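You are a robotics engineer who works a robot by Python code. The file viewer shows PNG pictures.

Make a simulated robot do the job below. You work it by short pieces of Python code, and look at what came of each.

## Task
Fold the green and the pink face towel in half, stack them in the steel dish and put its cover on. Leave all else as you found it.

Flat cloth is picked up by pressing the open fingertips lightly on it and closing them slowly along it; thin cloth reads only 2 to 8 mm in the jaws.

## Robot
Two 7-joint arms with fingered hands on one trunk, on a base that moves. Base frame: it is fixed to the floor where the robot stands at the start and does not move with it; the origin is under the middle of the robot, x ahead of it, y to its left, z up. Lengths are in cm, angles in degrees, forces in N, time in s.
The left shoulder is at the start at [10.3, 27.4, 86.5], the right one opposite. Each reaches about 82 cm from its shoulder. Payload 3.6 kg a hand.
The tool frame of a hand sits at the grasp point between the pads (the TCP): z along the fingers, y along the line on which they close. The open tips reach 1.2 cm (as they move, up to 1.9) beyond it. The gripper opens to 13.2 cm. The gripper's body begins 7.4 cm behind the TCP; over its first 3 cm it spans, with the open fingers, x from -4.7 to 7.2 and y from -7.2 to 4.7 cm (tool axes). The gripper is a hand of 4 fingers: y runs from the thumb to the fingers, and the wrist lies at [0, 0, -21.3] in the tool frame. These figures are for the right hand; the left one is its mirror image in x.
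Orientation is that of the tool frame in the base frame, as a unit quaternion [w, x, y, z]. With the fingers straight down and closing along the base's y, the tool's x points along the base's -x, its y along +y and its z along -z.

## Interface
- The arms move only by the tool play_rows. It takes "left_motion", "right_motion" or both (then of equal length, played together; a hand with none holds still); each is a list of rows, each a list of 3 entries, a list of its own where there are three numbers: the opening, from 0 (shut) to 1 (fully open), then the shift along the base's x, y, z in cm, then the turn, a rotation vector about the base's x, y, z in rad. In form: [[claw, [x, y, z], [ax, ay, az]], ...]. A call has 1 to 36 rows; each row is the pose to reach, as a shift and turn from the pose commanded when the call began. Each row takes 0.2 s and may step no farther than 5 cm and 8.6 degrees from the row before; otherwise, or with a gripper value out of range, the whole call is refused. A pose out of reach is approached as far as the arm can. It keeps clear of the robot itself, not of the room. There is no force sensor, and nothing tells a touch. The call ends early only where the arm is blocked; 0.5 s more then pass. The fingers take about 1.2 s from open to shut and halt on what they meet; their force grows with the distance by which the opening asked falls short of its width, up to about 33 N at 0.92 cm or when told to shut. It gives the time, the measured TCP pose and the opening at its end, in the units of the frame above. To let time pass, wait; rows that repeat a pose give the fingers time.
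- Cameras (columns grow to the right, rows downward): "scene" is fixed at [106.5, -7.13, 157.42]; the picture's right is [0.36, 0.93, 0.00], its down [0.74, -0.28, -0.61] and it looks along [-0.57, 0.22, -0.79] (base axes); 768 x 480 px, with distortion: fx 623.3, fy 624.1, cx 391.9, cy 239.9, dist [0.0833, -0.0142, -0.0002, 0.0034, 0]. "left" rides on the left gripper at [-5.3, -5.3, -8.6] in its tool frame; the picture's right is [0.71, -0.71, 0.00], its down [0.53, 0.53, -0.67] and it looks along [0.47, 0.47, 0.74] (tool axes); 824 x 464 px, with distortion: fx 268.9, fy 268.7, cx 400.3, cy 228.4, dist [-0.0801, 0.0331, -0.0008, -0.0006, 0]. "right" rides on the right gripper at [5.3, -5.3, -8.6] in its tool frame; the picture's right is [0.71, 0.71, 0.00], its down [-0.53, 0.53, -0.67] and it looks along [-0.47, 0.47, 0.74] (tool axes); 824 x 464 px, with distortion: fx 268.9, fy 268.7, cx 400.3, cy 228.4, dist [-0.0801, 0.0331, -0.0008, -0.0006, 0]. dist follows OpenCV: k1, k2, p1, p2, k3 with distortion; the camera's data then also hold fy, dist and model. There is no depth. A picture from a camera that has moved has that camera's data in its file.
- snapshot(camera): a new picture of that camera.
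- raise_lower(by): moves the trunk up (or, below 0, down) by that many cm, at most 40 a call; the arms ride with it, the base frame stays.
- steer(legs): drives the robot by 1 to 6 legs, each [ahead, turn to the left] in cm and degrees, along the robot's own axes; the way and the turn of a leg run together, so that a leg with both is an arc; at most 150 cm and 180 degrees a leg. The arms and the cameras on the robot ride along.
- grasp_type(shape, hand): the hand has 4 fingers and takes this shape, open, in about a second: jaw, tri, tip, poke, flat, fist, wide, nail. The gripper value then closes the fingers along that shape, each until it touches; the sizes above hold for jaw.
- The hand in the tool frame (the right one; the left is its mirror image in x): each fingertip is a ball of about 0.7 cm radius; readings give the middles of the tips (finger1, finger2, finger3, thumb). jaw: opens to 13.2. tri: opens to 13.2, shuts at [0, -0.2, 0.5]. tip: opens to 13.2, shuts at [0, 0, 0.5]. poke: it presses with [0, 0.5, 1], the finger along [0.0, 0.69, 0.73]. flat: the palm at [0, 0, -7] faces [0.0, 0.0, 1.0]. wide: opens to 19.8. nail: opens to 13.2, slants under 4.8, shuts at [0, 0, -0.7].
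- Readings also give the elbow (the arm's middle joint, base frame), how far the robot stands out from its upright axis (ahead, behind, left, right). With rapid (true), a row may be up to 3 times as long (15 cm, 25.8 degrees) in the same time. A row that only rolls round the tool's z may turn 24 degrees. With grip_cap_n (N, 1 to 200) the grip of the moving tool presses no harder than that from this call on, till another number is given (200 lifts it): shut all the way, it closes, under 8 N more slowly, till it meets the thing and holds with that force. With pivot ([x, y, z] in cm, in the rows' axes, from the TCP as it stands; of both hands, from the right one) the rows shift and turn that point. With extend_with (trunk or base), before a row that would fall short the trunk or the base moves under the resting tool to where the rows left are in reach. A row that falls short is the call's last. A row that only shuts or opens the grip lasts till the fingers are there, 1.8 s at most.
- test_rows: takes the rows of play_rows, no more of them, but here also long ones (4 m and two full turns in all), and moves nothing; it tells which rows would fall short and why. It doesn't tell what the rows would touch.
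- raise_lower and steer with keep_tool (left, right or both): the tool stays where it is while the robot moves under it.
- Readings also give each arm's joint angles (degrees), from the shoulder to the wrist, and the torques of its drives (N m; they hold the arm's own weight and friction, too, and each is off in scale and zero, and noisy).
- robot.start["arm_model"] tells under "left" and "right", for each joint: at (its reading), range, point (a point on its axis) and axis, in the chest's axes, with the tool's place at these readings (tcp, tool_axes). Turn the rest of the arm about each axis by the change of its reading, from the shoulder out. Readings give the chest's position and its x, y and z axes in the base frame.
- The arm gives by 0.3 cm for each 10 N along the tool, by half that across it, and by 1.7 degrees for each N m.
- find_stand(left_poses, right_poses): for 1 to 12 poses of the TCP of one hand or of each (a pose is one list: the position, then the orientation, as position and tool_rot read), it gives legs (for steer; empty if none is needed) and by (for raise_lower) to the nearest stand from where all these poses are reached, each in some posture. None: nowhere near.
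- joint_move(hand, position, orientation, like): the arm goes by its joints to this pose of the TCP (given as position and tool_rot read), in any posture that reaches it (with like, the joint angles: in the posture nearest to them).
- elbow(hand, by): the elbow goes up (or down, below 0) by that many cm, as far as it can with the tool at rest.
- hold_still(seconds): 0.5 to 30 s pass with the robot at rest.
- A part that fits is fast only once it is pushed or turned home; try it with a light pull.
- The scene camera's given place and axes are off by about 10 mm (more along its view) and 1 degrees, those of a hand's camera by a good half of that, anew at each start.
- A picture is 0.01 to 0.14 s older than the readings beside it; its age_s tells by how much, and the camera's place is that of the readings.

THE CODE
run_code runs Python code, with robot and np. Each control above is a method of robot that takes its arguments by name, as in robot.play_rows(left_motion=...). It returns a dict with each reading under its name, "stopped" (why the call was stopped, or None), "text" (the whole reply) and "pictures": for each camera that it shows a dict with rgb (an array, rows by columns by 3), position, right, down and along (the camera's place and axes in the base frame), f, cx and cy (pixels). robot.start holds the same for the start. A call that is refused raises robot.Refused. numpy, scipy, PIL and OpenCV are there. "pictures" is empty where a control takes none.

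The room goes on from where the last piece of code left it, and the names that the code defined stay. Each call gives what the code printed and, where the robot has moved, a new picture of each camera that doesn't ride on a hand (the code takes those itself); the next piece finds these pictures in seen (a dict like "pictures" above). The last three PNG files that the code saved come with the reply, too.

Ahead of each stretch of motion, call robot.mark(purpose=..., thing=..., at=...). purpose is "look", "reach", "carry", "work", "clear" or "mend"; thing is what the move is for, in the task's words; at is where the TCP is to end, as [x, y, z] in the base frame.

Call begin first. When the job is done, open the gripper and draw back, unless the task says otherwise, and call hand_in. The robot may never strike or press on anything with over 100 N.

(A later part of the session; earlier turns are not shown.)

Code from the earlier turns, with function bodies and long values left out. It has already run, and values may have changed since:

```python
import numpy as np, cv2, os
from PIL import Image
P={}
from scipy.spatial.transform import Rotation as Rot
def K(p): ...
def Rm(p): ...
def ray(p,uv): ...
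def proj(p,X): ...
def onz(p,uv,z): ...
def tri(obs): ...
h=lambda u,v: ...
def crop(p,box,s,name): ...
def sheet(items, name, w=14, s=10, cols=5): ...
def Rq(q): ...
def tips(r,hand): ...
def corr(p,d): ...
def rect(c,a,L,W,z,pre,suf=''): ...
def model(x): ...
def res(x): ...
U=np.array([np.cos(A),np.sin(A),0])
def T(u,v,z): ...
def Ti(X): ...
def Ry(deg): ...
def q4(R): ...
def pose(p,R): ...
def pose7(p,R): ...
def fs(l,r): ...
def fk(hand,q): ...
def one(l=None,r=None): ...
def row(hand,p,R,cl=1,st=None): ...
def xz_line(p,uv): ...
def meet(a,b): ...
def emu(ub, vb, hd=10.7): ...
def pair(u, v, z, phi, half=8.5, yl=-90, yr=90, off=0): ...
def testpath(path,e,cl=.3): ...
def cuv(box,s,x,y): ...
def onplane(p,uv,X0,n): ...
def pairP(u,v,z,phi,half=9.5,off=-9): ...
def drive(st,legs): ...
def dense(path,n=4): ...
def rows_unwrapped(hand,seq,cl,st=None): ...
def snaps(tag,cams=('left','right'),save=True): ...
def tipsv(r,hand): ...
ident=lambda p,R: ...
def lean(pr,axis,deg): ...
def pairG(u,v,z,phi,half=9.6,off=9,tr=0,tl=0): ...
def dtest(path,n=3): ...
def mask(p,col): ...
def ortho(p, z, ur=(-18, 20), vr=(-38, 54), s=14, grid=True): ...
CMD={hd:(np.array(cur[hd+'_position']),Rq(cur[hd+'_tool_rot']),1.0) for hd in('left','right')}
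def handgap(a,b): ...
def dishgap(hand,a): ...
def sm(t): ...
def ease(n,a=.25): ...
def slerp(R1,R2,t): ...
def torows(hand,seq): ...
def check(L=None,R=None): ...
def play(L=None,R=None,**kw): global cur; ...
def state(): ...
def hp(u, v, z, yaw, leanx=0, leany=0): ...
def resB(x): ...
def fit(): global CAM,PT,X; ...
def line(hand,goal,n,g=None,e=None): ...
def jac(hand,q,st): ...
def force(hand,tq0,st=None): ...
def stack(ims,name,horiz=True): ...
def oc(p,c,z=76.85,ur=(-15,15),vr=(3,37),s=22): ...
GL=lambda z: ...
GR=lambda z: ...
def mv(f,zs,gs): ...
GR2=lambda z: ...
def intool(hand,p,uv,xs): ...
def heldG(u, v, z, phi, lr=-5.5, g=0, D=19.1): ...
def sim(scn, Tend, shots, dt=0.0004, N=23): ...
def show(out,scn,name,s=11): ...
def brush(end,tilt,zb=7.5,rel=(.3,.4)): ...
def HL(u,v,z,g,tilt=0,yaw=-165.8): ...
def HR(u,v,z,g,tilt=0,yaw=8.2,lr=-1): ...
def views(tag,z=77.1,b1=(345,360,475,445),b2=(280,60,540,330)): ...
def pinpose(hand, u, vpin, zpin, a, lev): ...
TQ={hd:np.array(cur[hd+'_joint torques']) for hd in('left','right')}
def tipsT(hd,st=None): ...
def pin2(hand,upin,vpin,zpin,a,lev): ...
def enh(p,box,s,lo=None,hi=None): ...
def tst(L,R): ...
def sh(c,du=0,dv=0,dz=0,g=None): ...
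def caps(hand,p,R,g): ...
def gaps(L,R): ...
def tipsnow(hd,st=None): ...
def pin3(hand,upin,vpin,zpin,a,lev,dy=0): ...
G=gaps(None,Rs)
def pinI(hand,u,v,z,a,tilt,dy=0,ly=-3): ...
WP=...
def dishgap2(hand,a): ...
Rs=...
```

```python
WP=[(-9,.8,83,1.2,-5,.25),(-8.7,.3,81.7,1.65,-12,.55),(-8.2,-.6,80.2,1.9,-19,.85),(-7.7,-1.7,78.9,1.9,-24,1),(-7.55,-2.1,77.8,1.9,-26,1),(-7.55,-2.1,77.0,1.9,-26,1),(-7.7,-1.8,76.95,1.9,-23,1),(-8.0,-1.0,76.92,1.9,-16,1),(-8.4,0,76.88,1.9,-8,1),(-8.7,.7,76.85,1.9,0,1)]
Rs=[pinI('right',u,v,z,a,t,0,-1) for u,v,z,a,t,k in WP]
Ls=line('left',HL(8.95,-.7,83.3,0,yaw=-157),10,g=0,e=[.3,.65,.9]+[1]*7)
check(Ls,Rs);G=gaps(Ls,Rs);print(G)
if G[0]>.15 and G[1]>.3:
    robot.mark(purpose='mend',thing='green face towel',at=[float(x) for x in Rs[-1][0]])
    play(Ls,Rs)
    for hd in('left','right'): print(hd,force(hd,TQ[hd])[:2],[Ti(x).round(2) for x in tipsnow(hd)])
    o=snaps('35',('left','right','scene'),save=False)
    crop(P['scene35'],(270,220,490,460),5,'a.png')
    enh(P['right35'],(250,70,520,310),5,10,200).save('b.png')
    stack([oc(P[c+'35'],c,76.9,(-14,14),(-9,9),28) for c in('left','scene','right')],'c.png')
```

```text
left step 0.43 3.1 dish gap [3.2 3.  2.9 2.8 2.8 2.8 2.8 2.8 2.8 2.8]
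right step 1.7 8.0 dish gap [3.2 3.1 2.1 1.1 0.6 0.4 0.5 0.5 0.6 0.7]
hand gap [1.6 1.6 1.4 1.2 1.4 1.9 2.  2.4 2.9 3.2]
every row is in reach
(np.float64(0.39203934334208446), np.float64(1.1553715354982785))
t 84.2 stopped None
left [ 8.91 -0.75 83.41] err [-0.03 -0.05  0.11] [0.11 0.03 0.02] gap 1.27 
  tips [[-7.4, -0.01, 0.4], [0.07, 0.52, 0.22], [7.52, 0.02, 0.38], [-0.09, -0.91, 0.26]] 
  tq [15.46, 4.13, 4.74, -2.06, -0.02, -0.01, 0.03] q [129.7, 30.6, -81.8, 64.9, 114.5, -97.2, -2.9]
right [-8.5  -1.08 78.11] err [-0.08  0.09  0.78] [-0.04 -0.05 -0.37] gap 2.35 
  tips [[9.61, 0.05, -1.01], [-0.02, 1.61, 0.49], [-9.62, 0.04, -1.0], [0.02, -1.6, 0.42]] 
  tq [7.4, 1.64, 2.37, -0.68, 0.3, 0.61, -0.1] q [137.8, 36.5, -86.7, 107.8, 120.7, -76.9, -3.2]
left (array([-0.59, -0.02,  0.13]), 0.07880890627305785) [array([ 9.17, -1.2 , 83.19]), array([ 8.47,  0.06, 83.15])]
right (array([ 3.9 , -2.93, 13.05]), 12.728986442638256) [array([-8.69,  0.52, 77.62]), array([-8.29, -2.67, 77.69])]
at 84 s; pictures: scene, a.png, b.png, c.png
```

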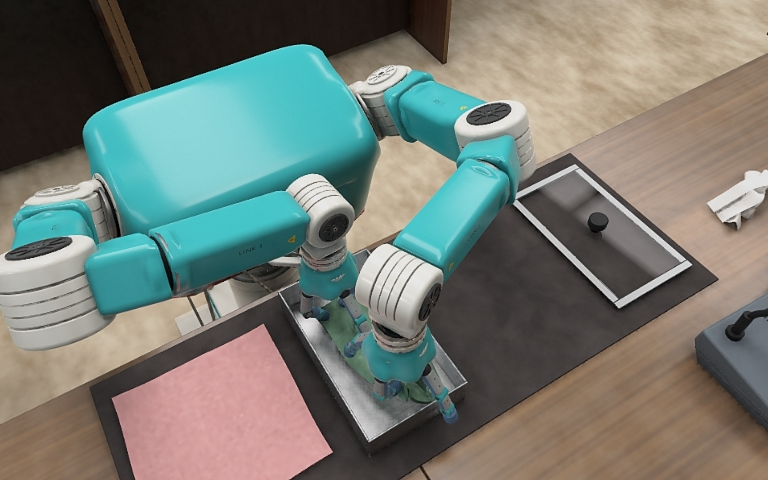

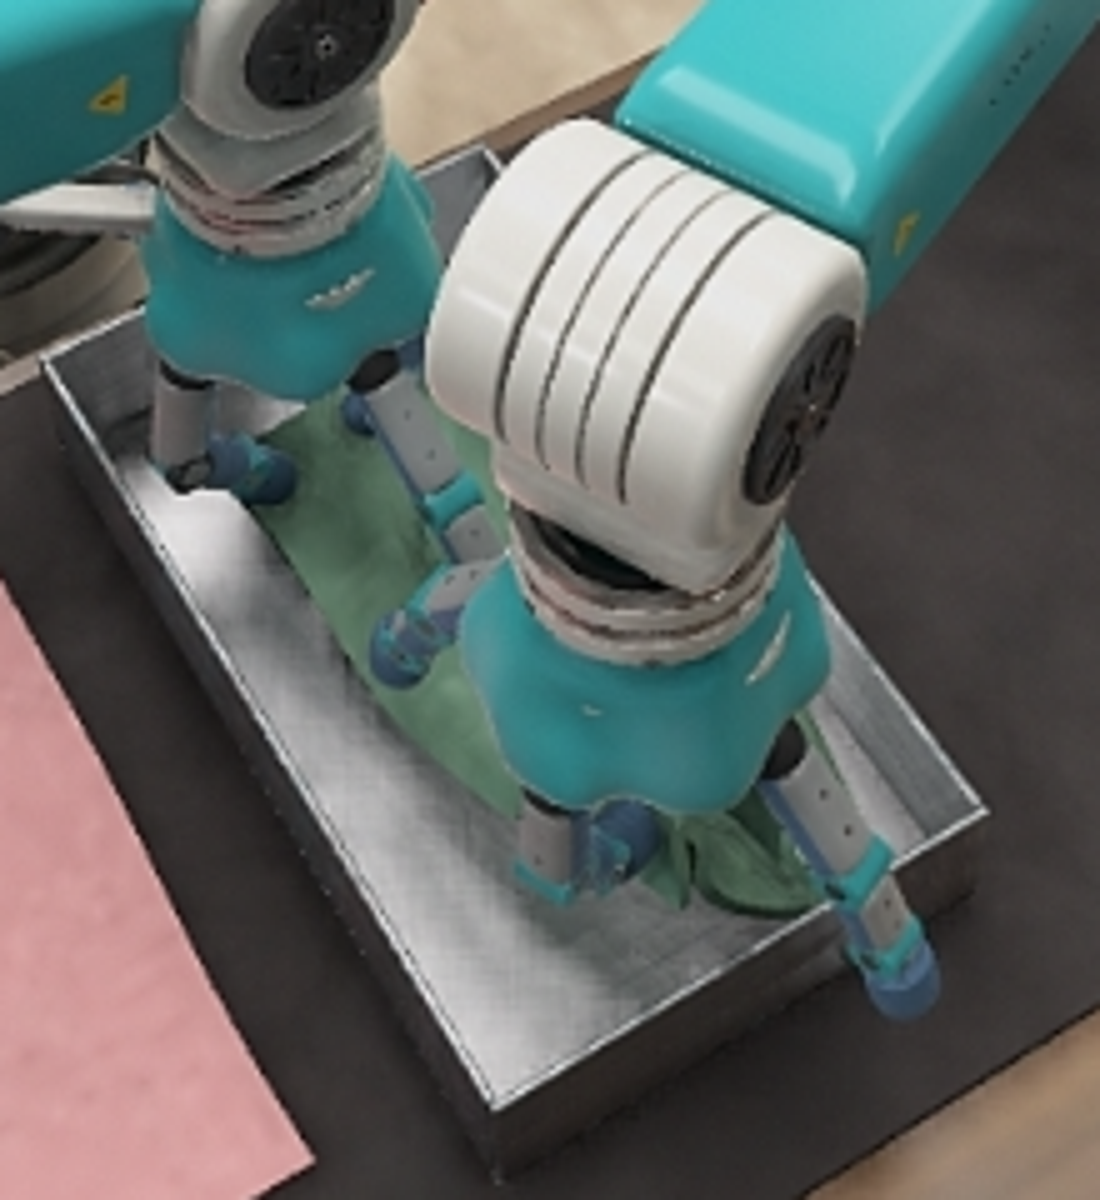

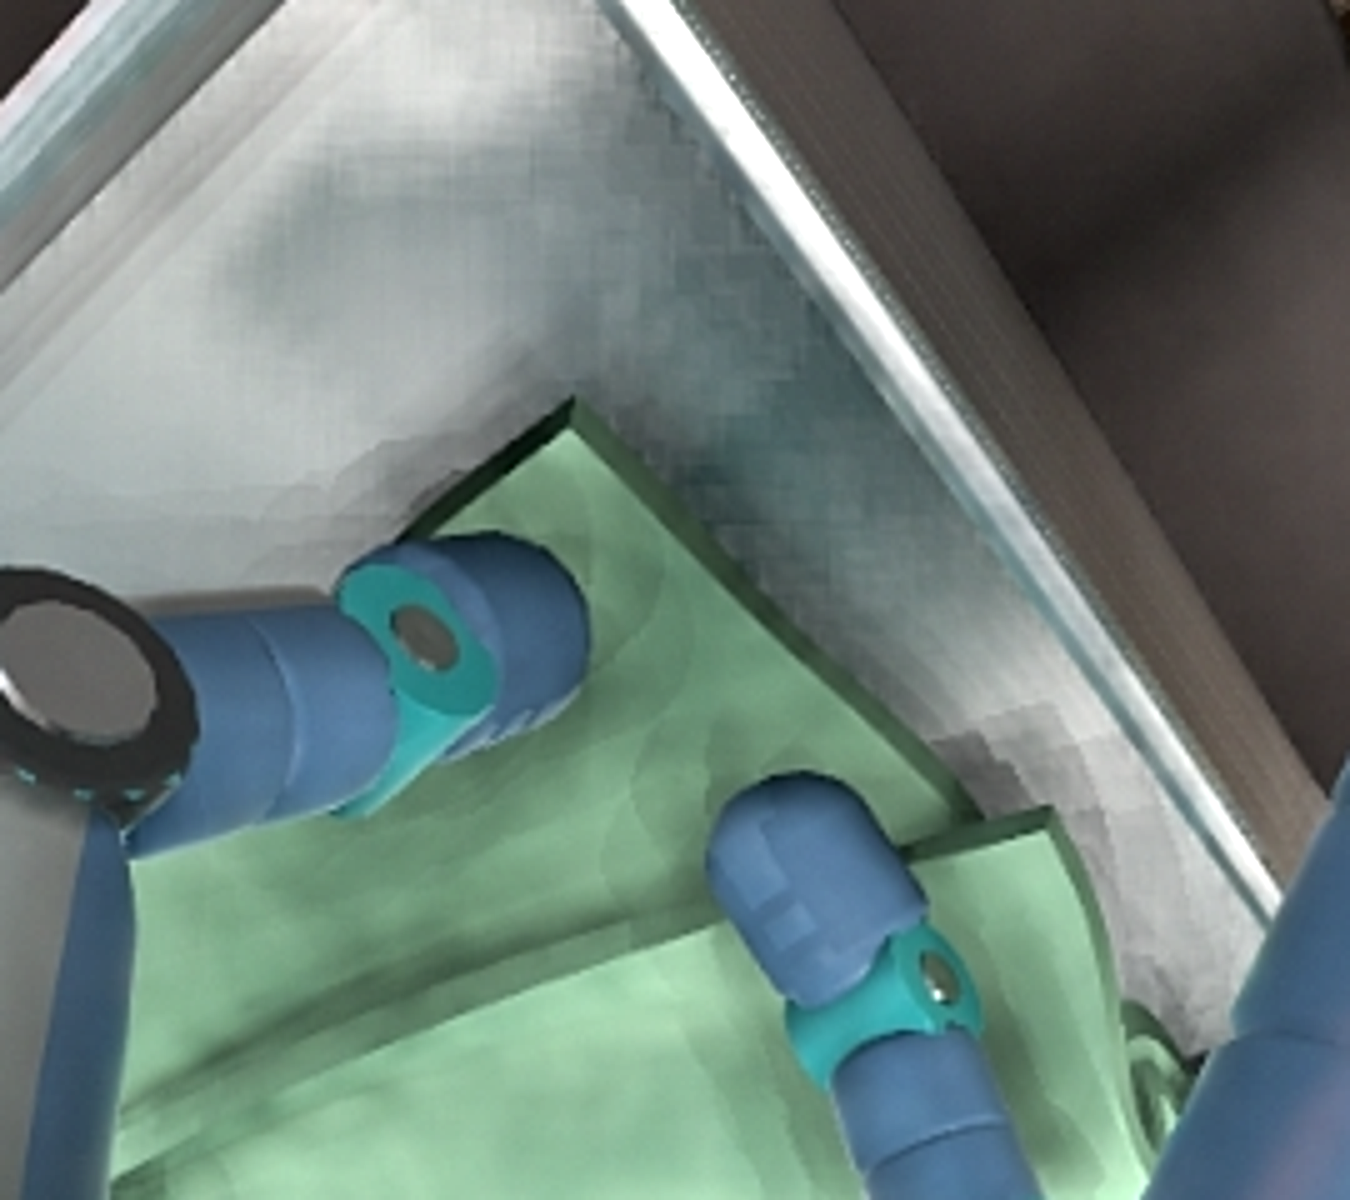

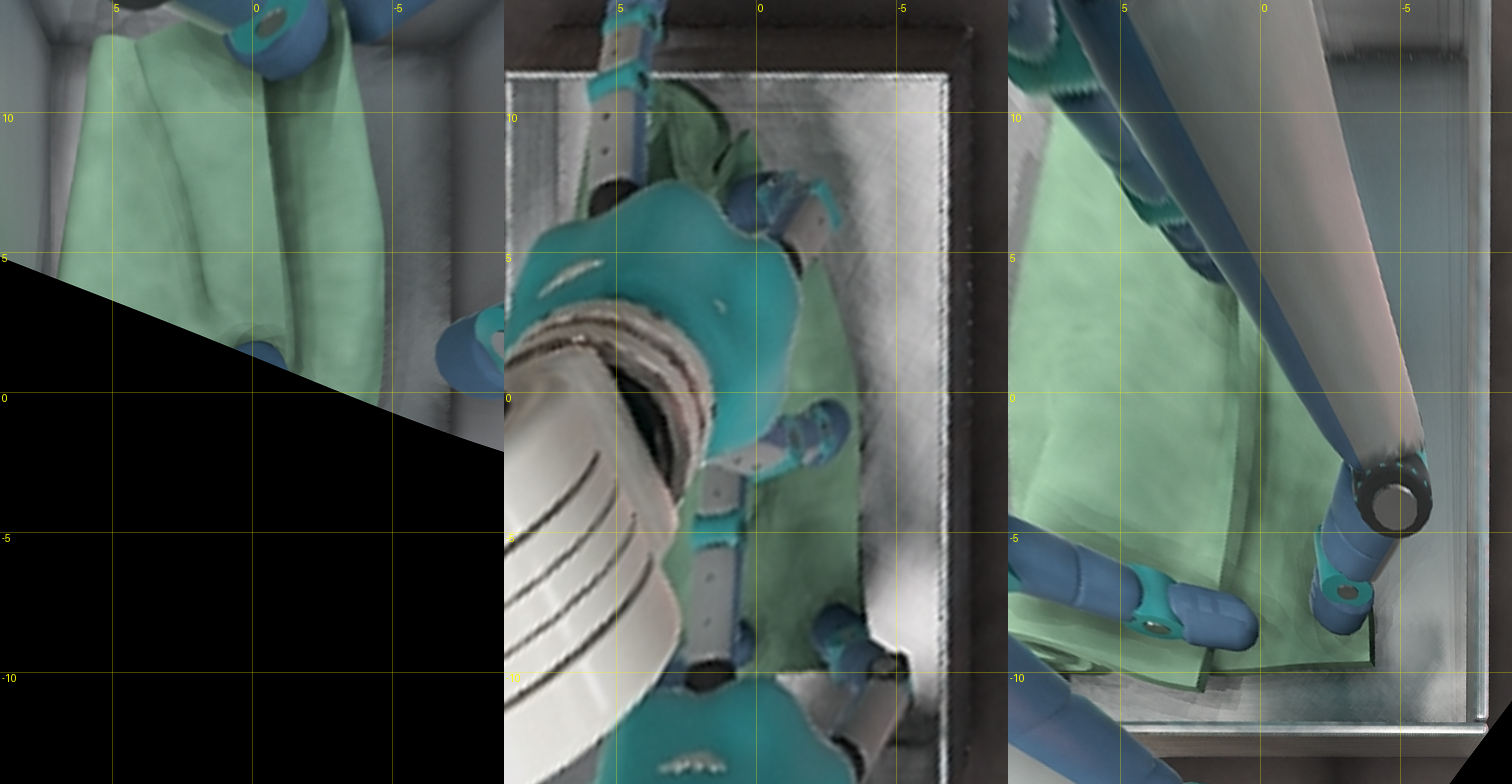

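```python
def pinO(hand,u,v,z,a,tilt,dy=0,ly=-1):
    p,R_,g=pinI(hand,0,0,0,a,tilt,dy,ly);return (T(u,v,z)-R_.apply([0,-a if hand=='right' else a,.48]),R_,g)
r1=pinI('right',-8.7,.7,77.05,1.9,-7,4);r2=pinI('right',-8.7,.7,77.05,1.9,-8,7)
th=Ti(r2[0]+r2[1].apply([0,-1.9,.48]));print(th)
Rs=[r1,r2,pinO('right',th[0],th[1],77.0,1.9,-1,7),pinO('right',th[0],th[1],76.95,1.9,5,5),pinO('right',th[0],th[1],76.95,2.4,4,2),pinO('right',th[0],th[1],76.95,2.9,3,0),pinO('right',th[0],th[1],76.85,2.9,0,0)]
c=Rs[-1]
Rs+=[sh(c,dz=dz,g=g) for dz,g in[(-.03,.27),(-.08,.21),(-.12,.15),(-.15,.09),(-.15,.04),(-.15,0),(-.15,0)]]
check(None,Rs);G=gaps(None,Rs);print(G,Ti(Rs[-1][0]))
```

```text
[-7.7  -2.93 77.56]
right step 0.52 8.0 dish gap [ 0.8  0.7  0.4  0.4  0.5  0.5  0.4  0.4  0.4  0.4  0.4  0.4 -0.3 -0.3]
hand gap [3.8 3.6 3.5 3.3 3.4 3.5 3.2 3.2 3.2 3.2 3.2 3.2 3.2 3.2]
every row is in reach
(np.float64(-0.32792079109891903), np.float64(3.233277075481319)) [-8.13 -0.06 77.18]
at 84 s; pictures: scene
```

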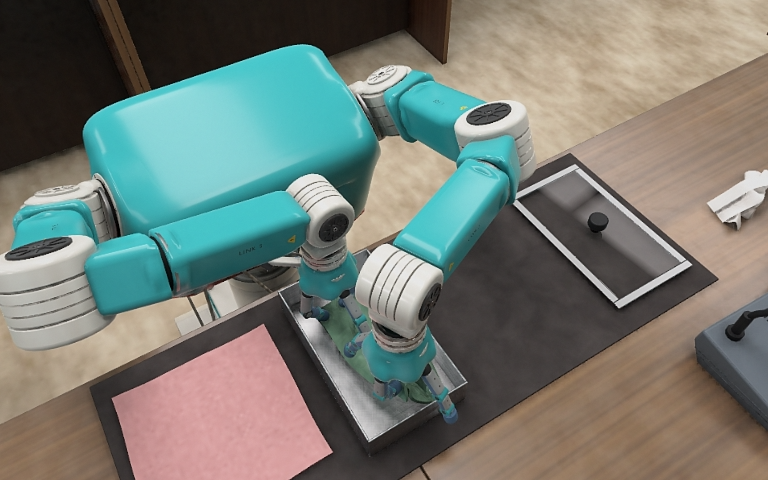

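```python
Rs=Rs[:7]+[sh(c,du=du,dz=dz,g=g) for du,dz,g in[(-.1,-.03,.27),(-.25,-.08,.21),(-.4,-.12,.15),(-.55,-.15,.09),(-.65,-.15,.04),(-.7,-.1,0),(-.7,-.1,0)]]
Ls=line('left',HL(8.85,-.3,81.0,0,yaw=-160),14,g=0,e=[0,0,0,.1,.3,.5,.7,.9]+[1]*6)
check(Ls,Rs);G=gaps(Ls,Rs);print(G)
if G[0]>-.05 and G[1]>.3:
    play(Ls,Rs)
    for hd in('left','right'): print(hd,force(hd,TQ[hd])[:2],[Ti(x).round(2) for x in tipsnow(hd)])
    o=snaps('36',('left','right','scene'),save=False)
    crop(P['scene36'],(270,220,490,460),5,'a.png')
    enh(P['right36'],(290,110,500,300),6,10,200).save('b.png')
```

```text
left step 0.47 0.6 dish gap [2.8 2.8 2.8 2.7 2.5 2.3 2.1 1.9 1.8 1.8 1.8 1.8 1.8 1.8]
right step 0.52 8.0 dish gap [0.8 0.7 0.4 0.4 0.5 0.5 0.4 0.5 0.6 0.6 0.7 0.8 0.3 0.3]
hand gap [3.8 3.6 3.5 3.1 3.  3.  2.9 2.7 2.6 2.7 2.8 2.8 3.6 3.6]
every row is in reach
(np.float64(0.3392239939242133), np.float64(2.642375273433161))
t 87.8 stopped None
left [ 8.73 -0.42 81.1 ] err [-0.09 -0.14  0.1 ] [0.08 0.14 0.26] gap 1.27 
  tips [[-7.4, -0.01, 0.4], [0.07, 0.52, 0.22], [7.52, 0.02, 0.38], [-0.09, -0.91, 0.26]] 
  tq [15.09, 4.08, 4.99, -1.56, 0.0, -0.02, 0.03] q [127.2, 31.6, -81.7, 68.8, 112.9, -95.0, -4.2]
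right [-8.84 -0.08 77.71] err [-0.01 -0.02  0.48] [ 0.35 -0.34 -0.01] gap 1.54 
  tips [[7.89, 0.05, 0.18], [-0.09, 0.51, 0.0], [-8.4, -0.01, -0.02], [0.03, -0.99, 0.32]] 
  tq [8.28, 2.28, 3.24, -1.84, 0.34, 0.18, -0.08] q [138.0, 34.7, -86.6, 107.1, 120.3, -76.3, -2.3]
left (array([ 0.39, -0.07,  0.55]), 0.6067835330312786) [array([ 8.98, -0.88, 80.88]), array([ 8.33,  0.4 , 80.84])]
right (array([ 3.07, -3.11,  9.66]), 9.116263163714525) [array([-8.82,  0.44, 77.71]), array([-8.72, -1.06, 77.39])]
at 88 s; pictures: scene, a.png, b.png
```

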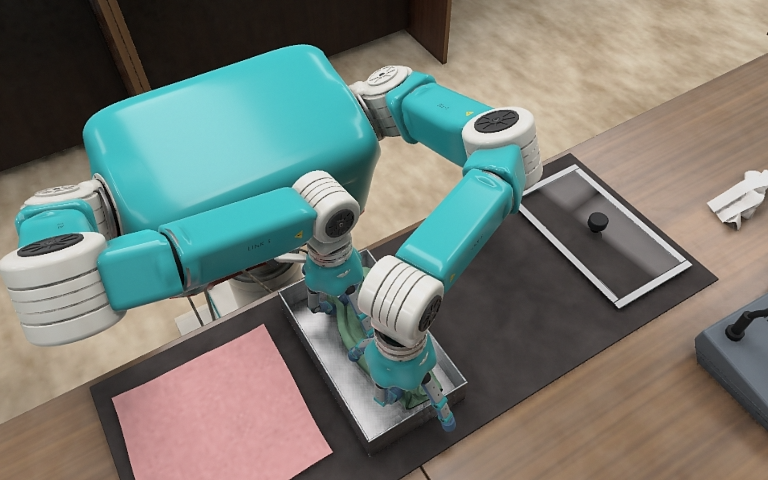

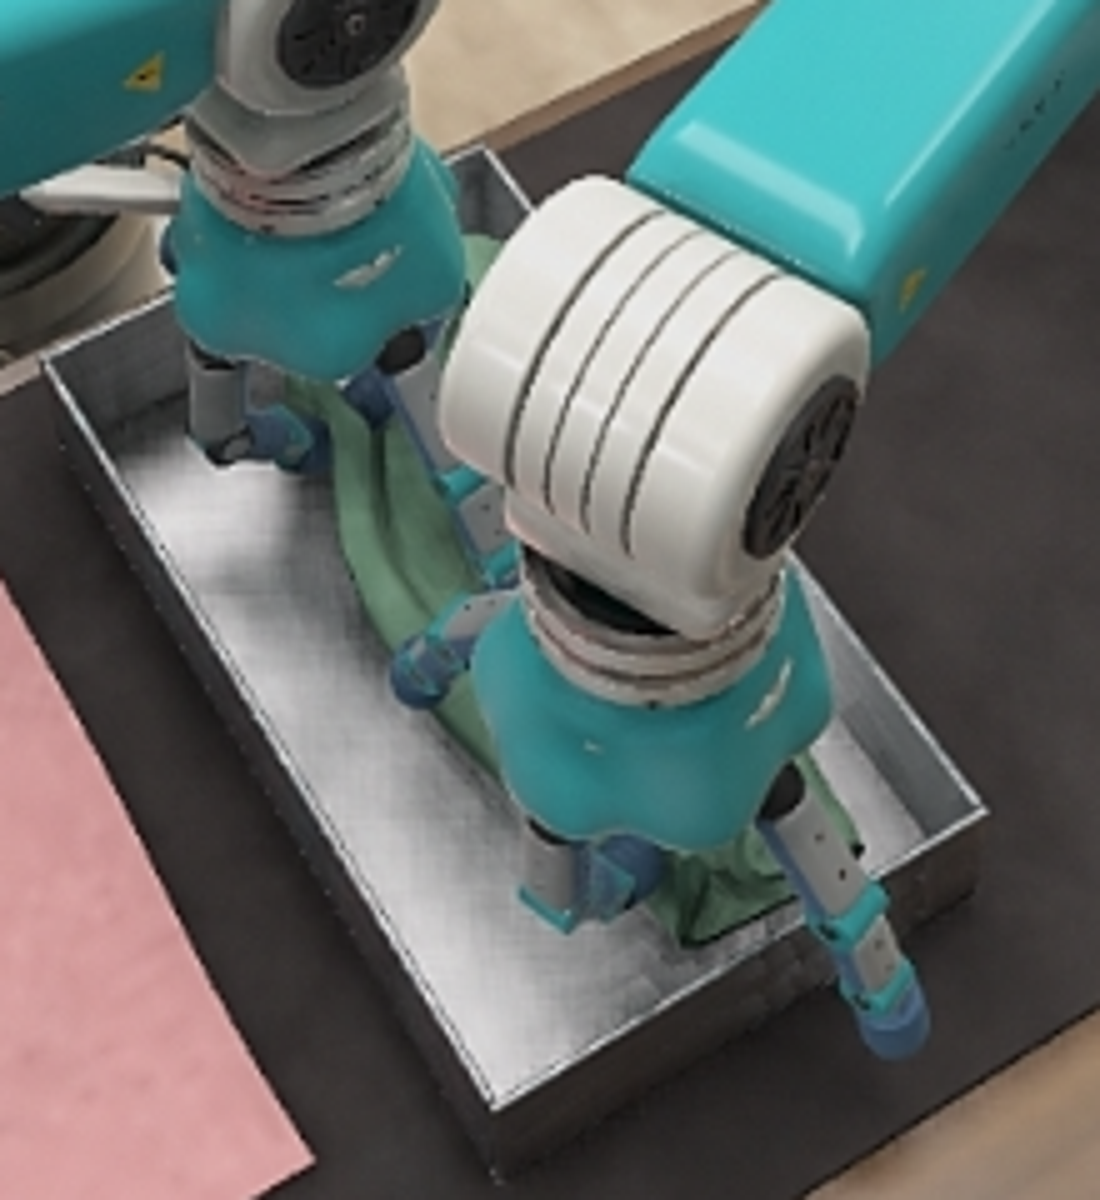

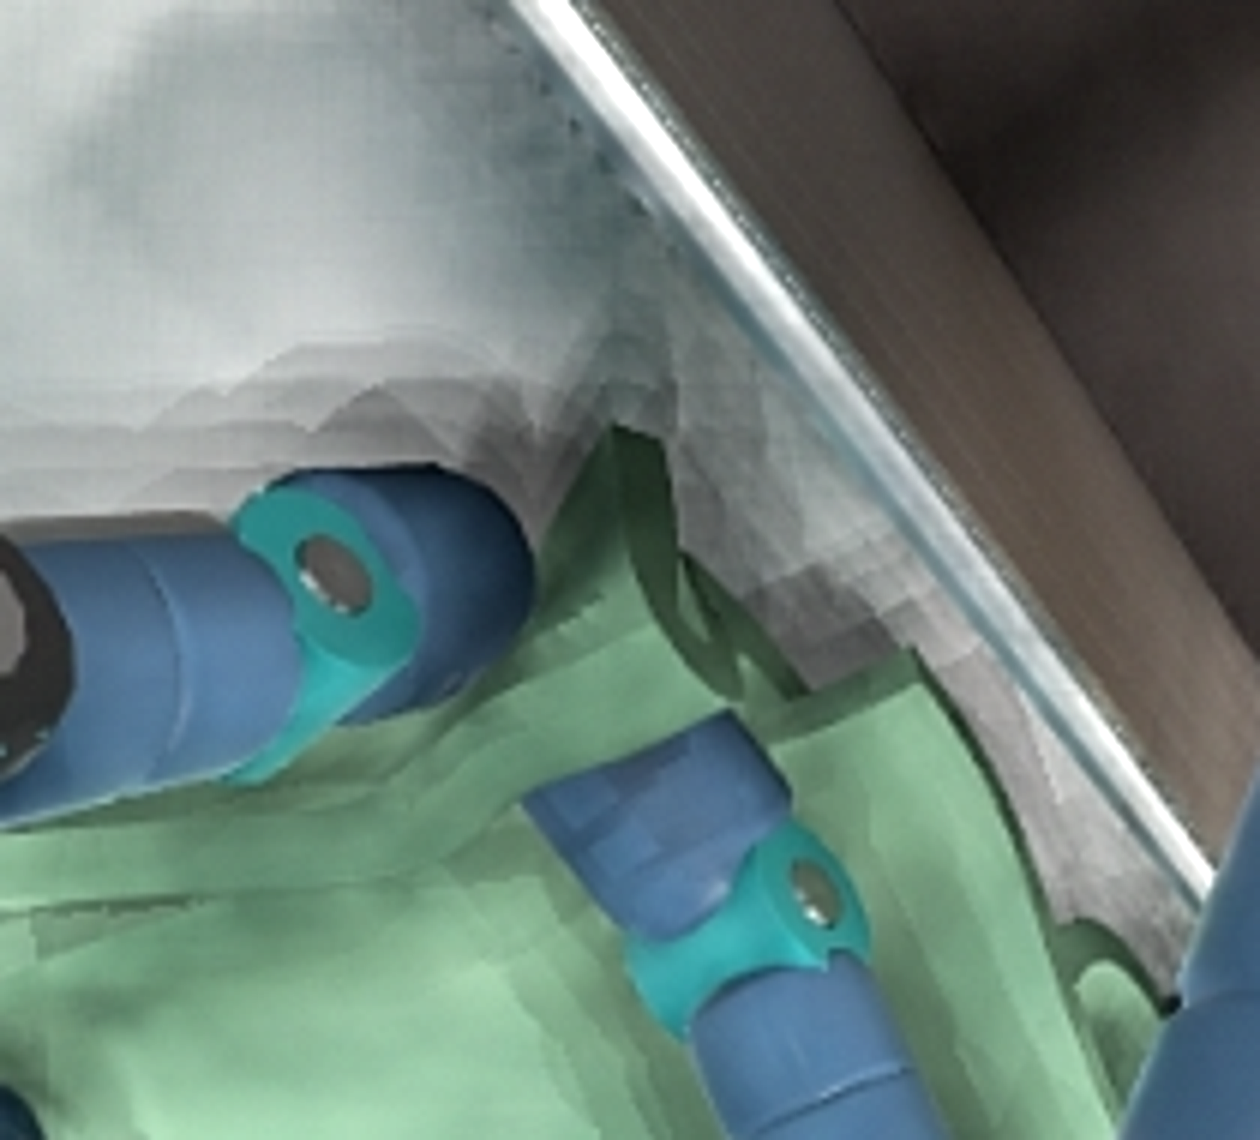

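```python
gl=HL(8.9,-.5,91,0);gr=HR(-8.9,-.5,91.1,0)
e=[.04,.14,.28,.44,.6,.76,.9,1]
Ls=line('left',gl,8,g=0,e=[0,0,.1,.3,.5,.7,.88,1]);Rs=line('right',gr,8,g=0,e=e)
check(Ls,Rs);G=gaps(Ls,Rs);print(G)
if G[0]>-.05 and G[1]>.3:
    robot.mark(purpose='mend',thing='green face towel',at=[float(x) for x in Ls[-1][0]])
    play(Ls,Rs)
    o=snaps('37',('left','right','scene'),save=False)
    Image.fromarray(P['left37']['rgb']).resize((1648,928),Image.BICUBIC).save('a.png')
    Image.fromarray(P['right37']['rgb']).resize((1648,928),Image.BICUBIC).save('b.png')
    crop(P['scene37'],(270,200,490,460),5,'c.png')
```

```text
left step 2.0 1.2 dish gap [1.8 1.8 2.3 3.3 4.7 6.3 7.9 9. ]
right step 2.22 0.0 dish gap [0.5 1.2 2.1 3.2 4.4 6.1 7.8 9. ]
hand gap [3.4 3.  2.7 2.5 2.3 2.1 2.  1.9]
every row is in reach
(np.float64(0.5203944575315963), np.float64(1.867837528358096))
t 90.1 stopped None
left [ 8.62 -0.7  91.1 ] err [-0.24 -0.25  0.1 ] [-0.22 -0.05  0.39] gap 1.27 
  tips [[-7.4, -0.01, 0.4], [0.07, 0.52, 0.22], [7.52, 0.02, 0.38], [-0.09, -0.91, 0.26]] 
  tq [14.76, 4.89, 3.68, -1.78, 0.01, -0.07, 0.01] q [136.4, 27.5, -79.0, 51.6, 116.3, -106.8, -17.0]
right [-8.84 -0.53 91.23] err [ 0.06 -0.02  0.13] [ 0.3   0.   -0.01] gap 1.51 
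  tips [[7.45, 0.0, 0.38], [0.01, 0.57, 0.12], [-7.49, 0.02, 0.38], [0.03, -0.99, 0.32]] 
  tq [9.66, 3.74, 3.97, -3.34, 0.0, -0.04, 0.04] q [147.7, 37.7, -79.5, 91.9, 132.4, -93.2, -10.8]
at 90 s; pictures: scene, a.png, b.png, c.png
```

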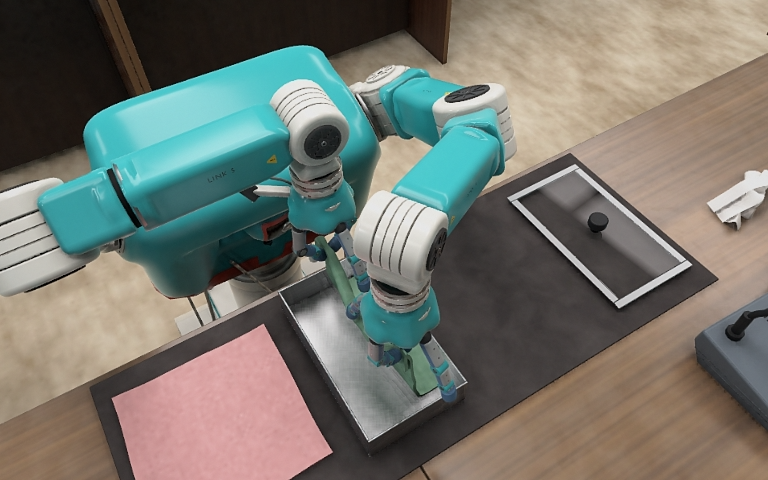

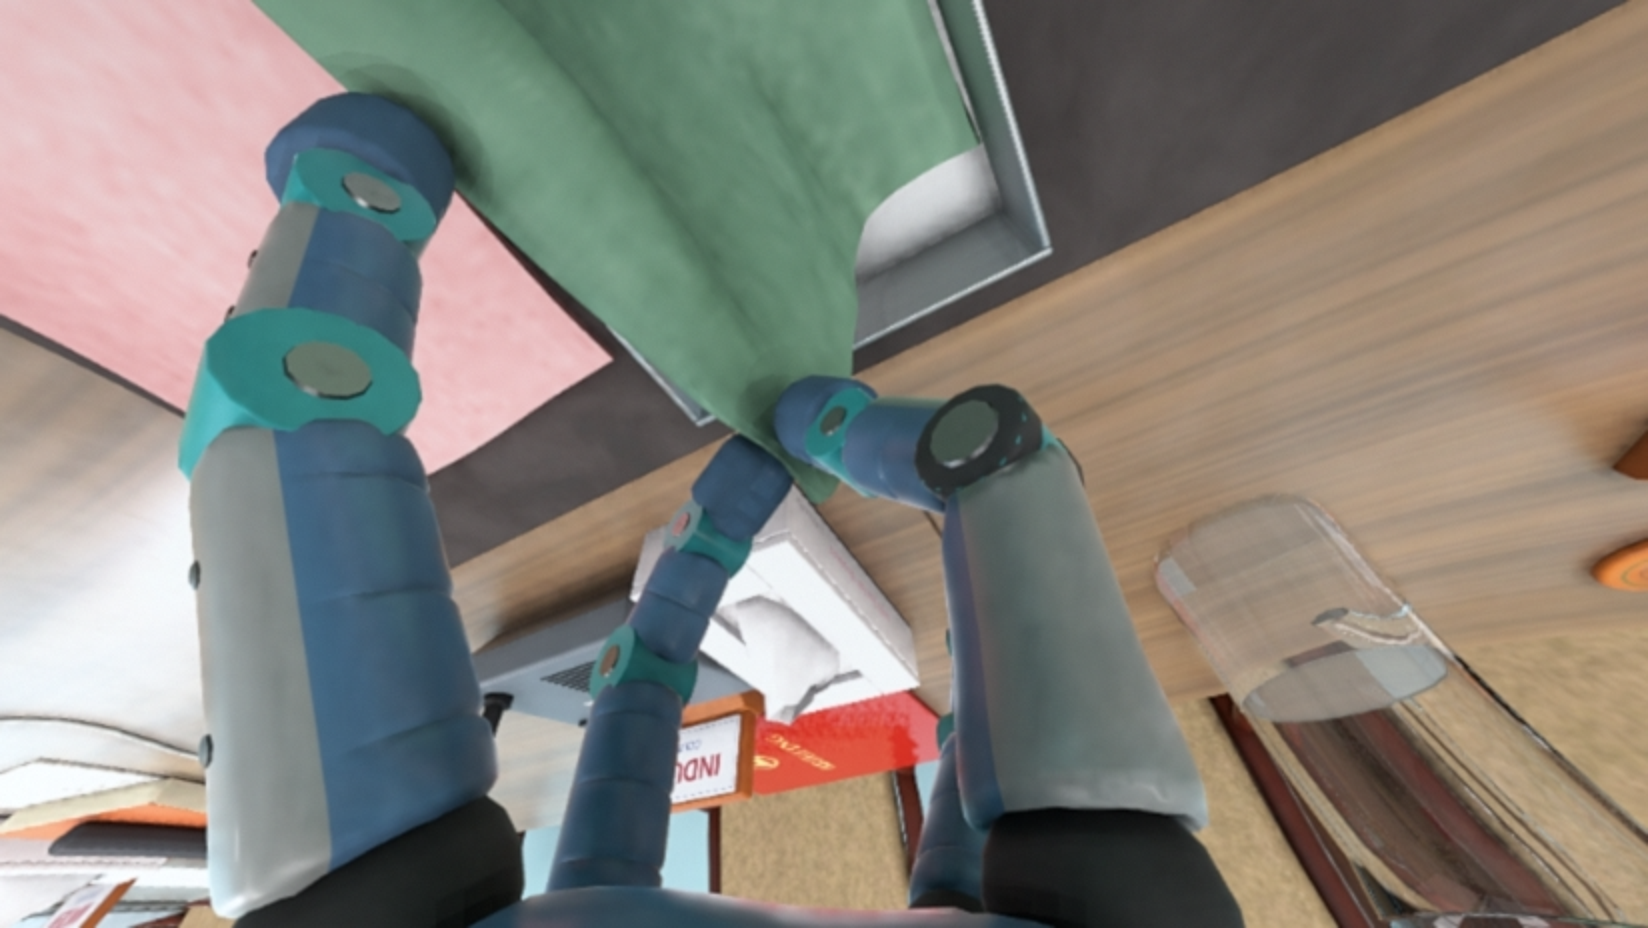

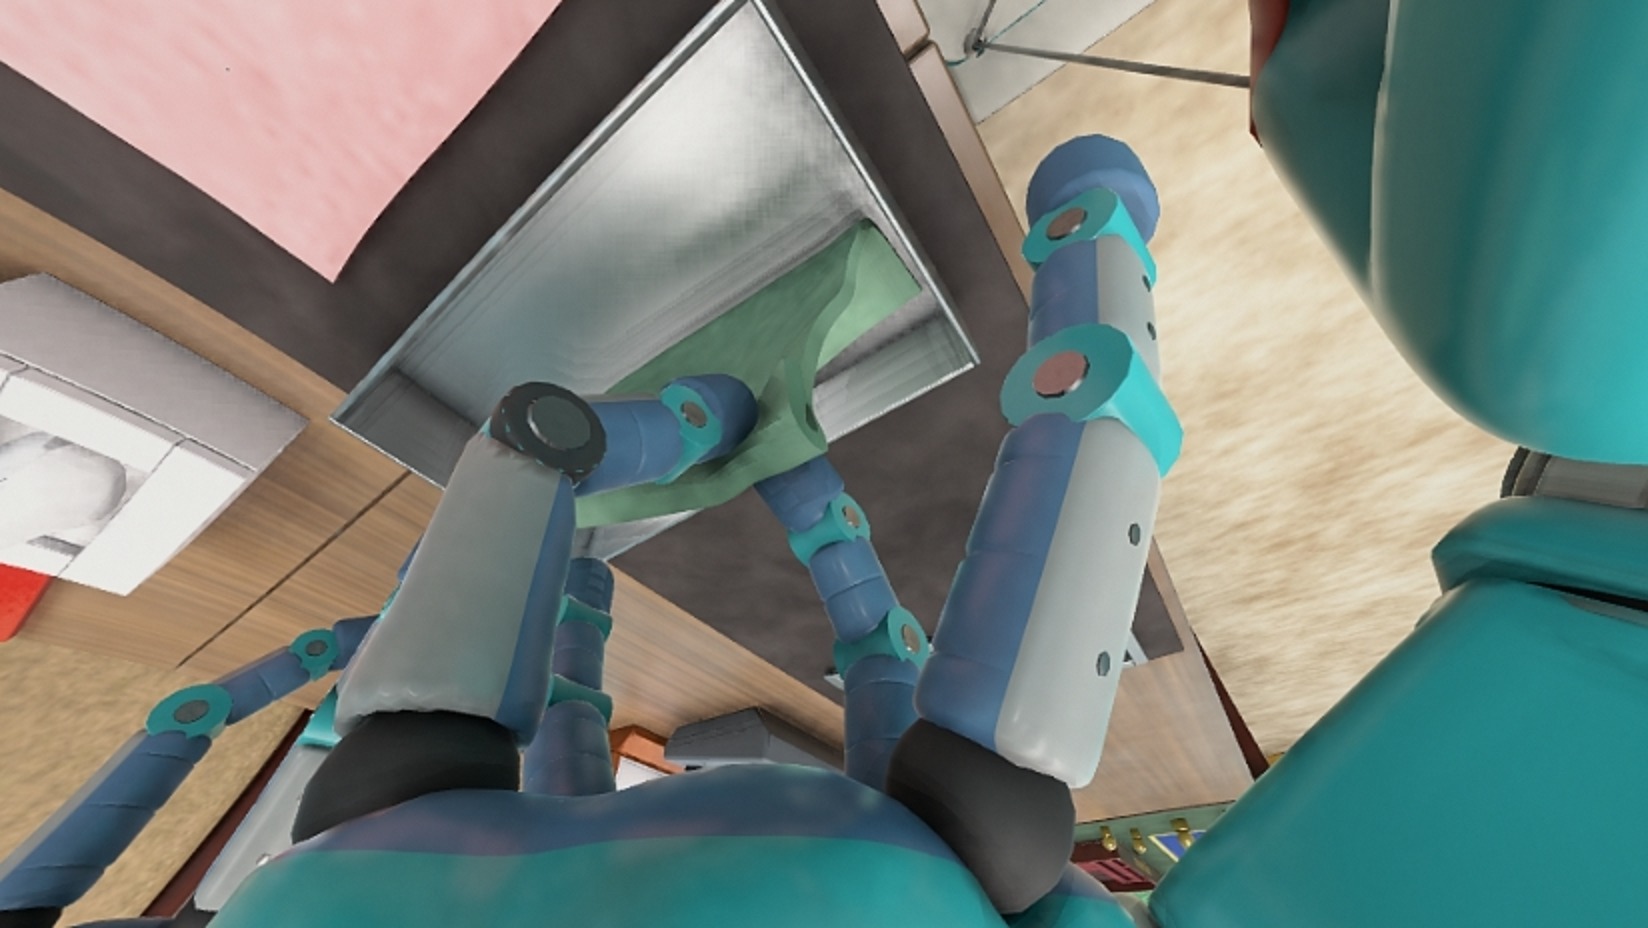

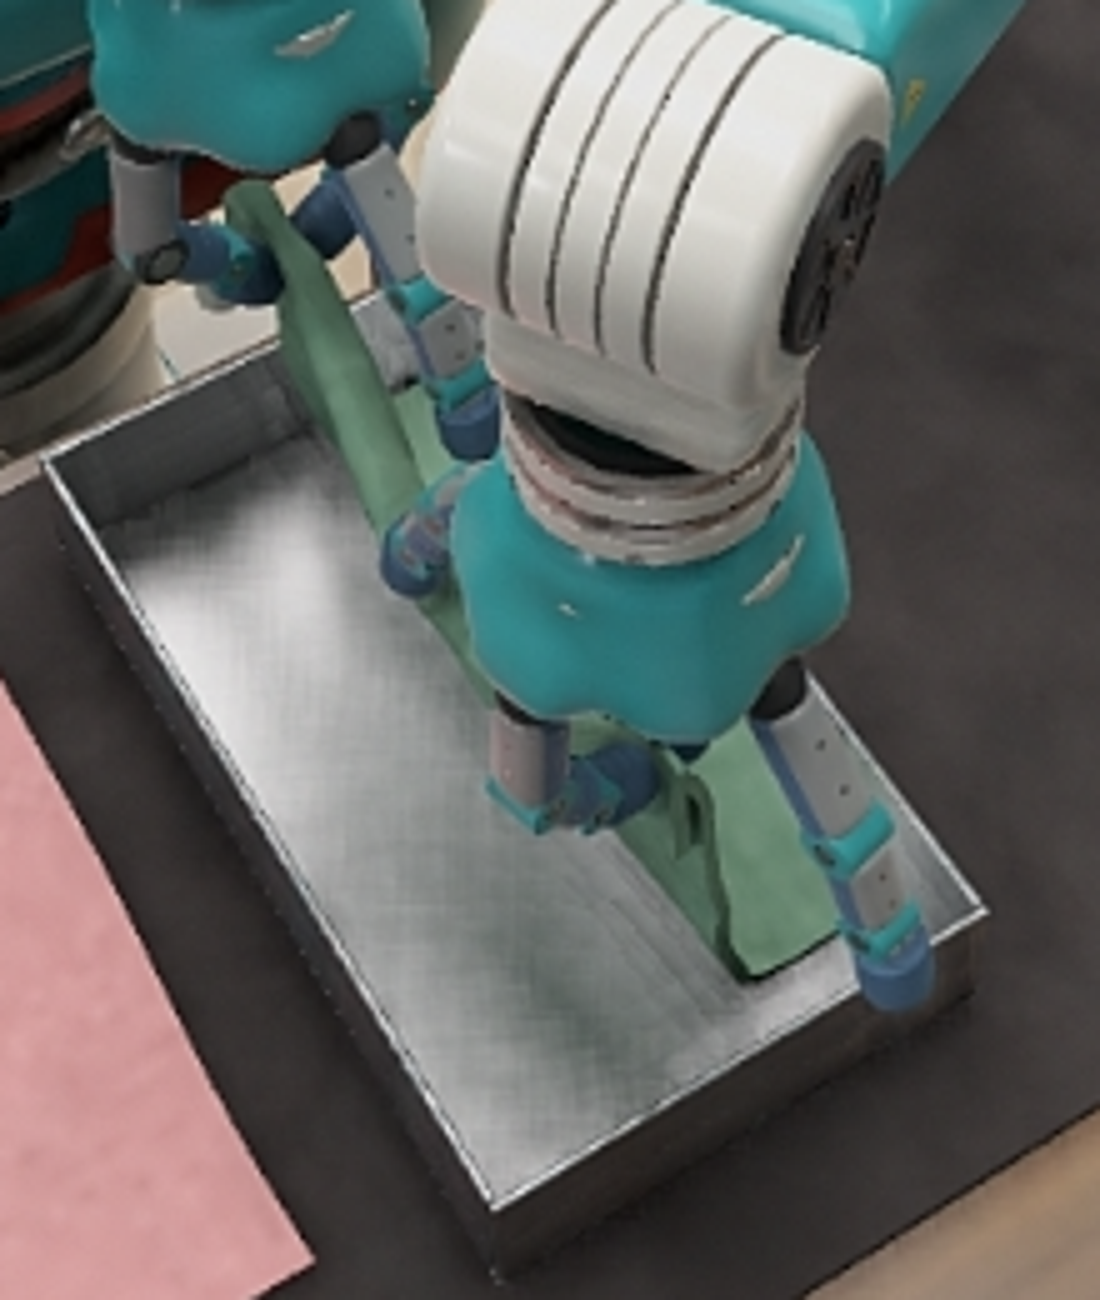

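```python
stack([oc(P[c+'37'],c,76.85,(-14,14),(-9,9),28) for c in('left','scene','right')],'c.png')
enh(P['right37'],(330,80,510,280),6,10,220).save('a.png')
enh(P['scene37'],(370,330,450,410),14,10,170).save('b.png')
```

```text
at 90 s; pictures: c.png, a.png, b.png
```

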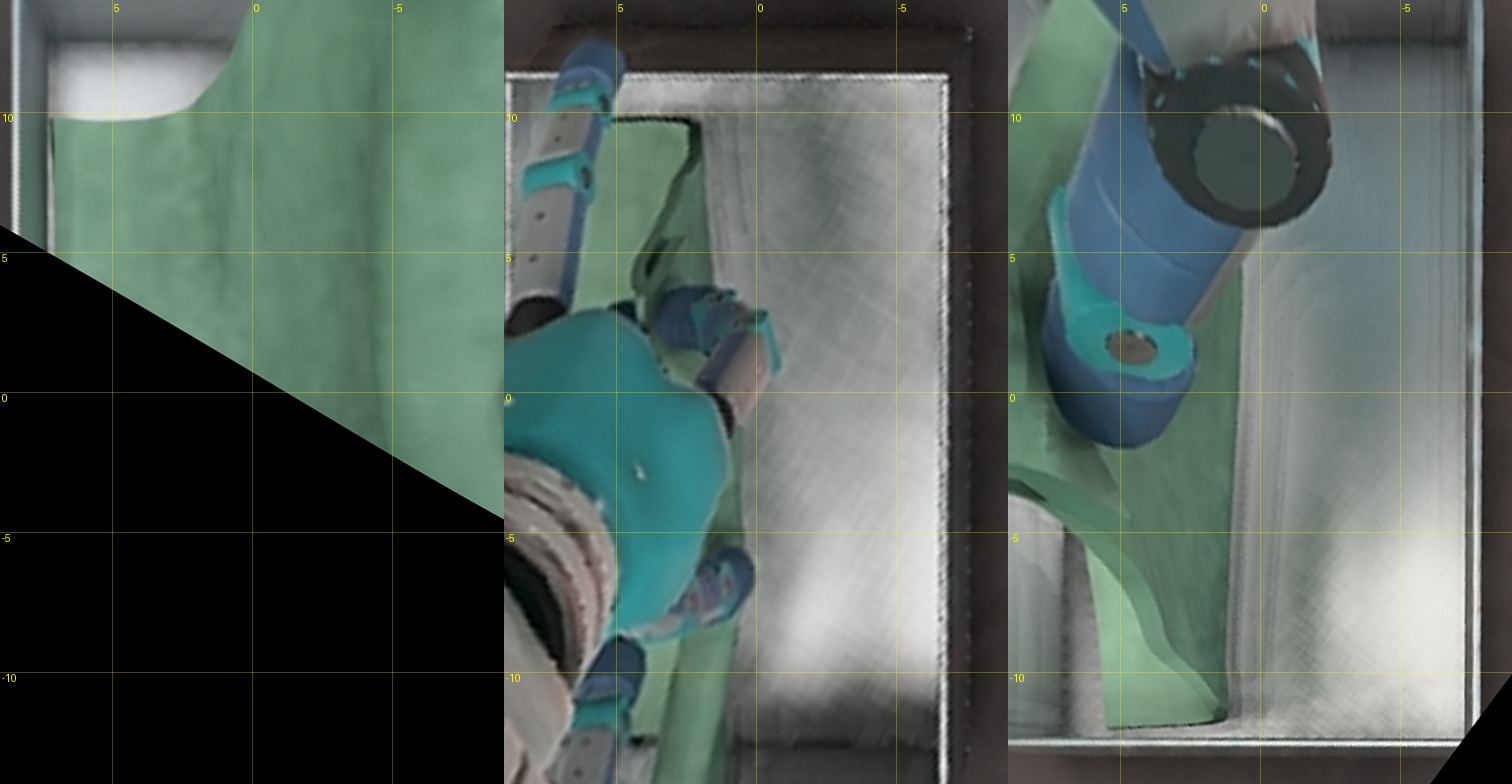

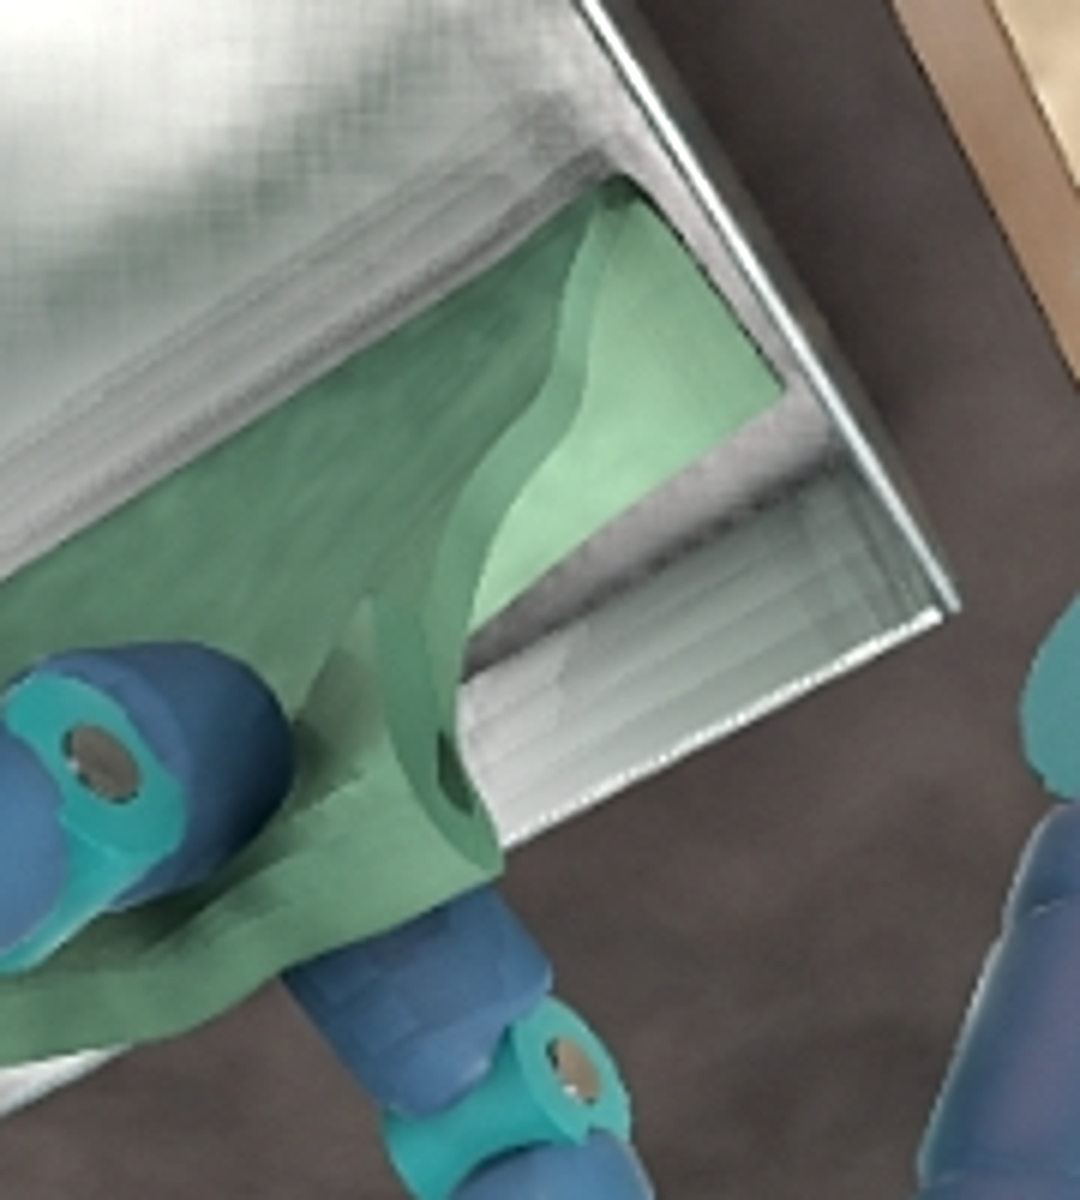

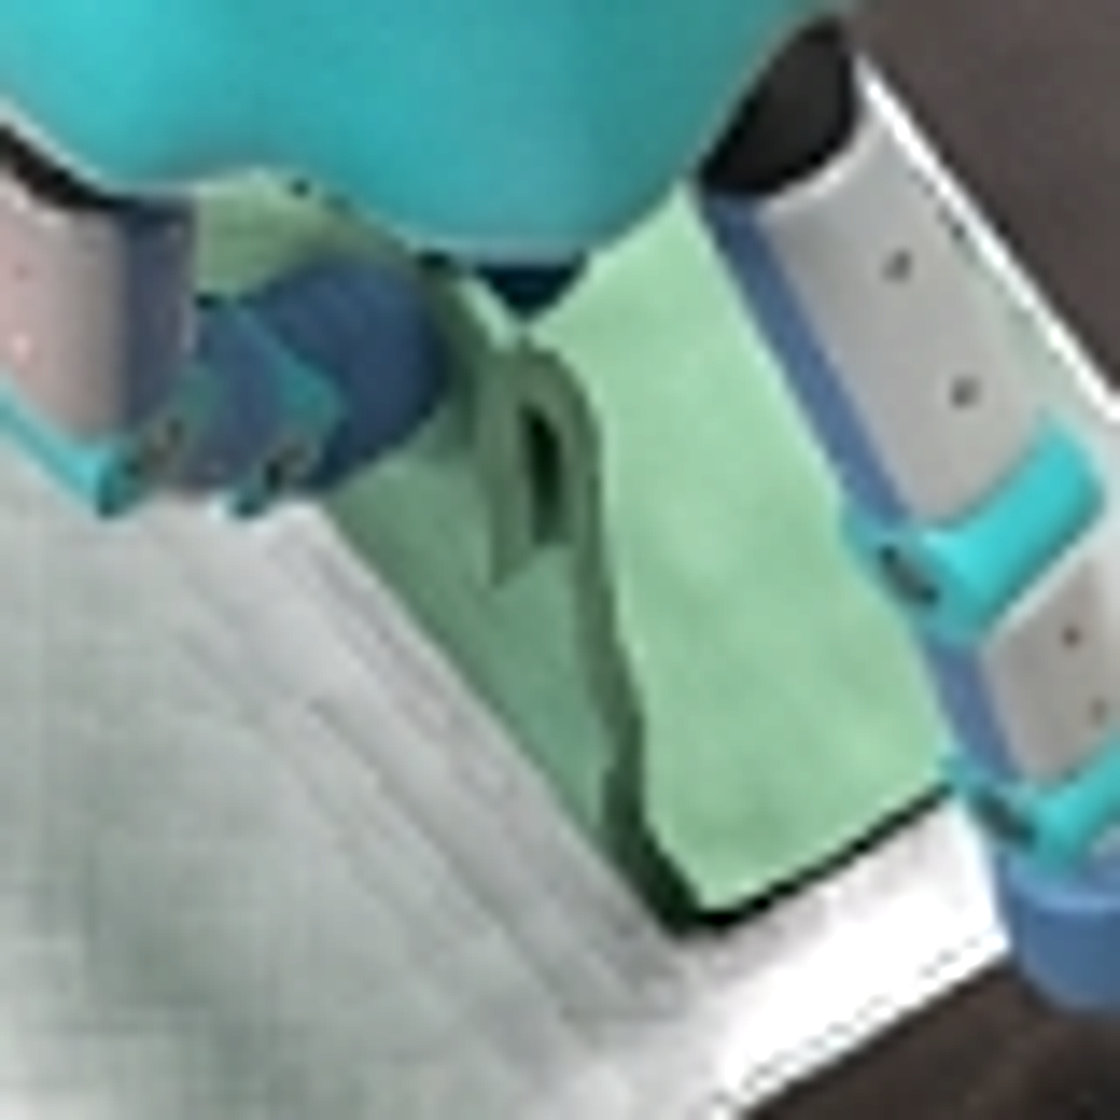

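```python
gl=HL(9.0,-5.2,96.6,0);gr=HR(-8.9,-5.2,95.9,0)
ez=[.15,.4,.65,.85,.96,1,1,1];ev=[.03,.13,.3,.5,.7,.86,.96,1]
def path2(hand,goal,ez,ev,g=0):
    p0,R0,_=CMD[hand];d=goal[0]-p0
    return [(p0+np.array([d[0]*b,d[1]*b,d[2]*a]),slerp(R0,goal[1],b),g) for a,b in zip(ez,ev)]
Ls=path2('left',gl,ez,ev);Rs=path2('right',gr,ez,ev)
check(Ls,Rs)
```

```text
left step 1.61 0.0 dish gap [9 9 9 9 9 9 9 9]
right step 1.44 0.0 dish gap [9 9 9 9 9 9 9 9]
hand gap [1.9 1.9 1.9 1.9 1.9 2.  2.  2. ]
left hand would fall short: row 5, 6, 7, 8 (row 5: joint 6 at its end (1 is at the shoulder); short by 0.8 cm and 0.0 degrees; the last pose is in reach with the trunk moved by 15.0 cm; with extend_with the robot looks for a place from which the rows are in reach)
at 90 s; pictures: scene
```

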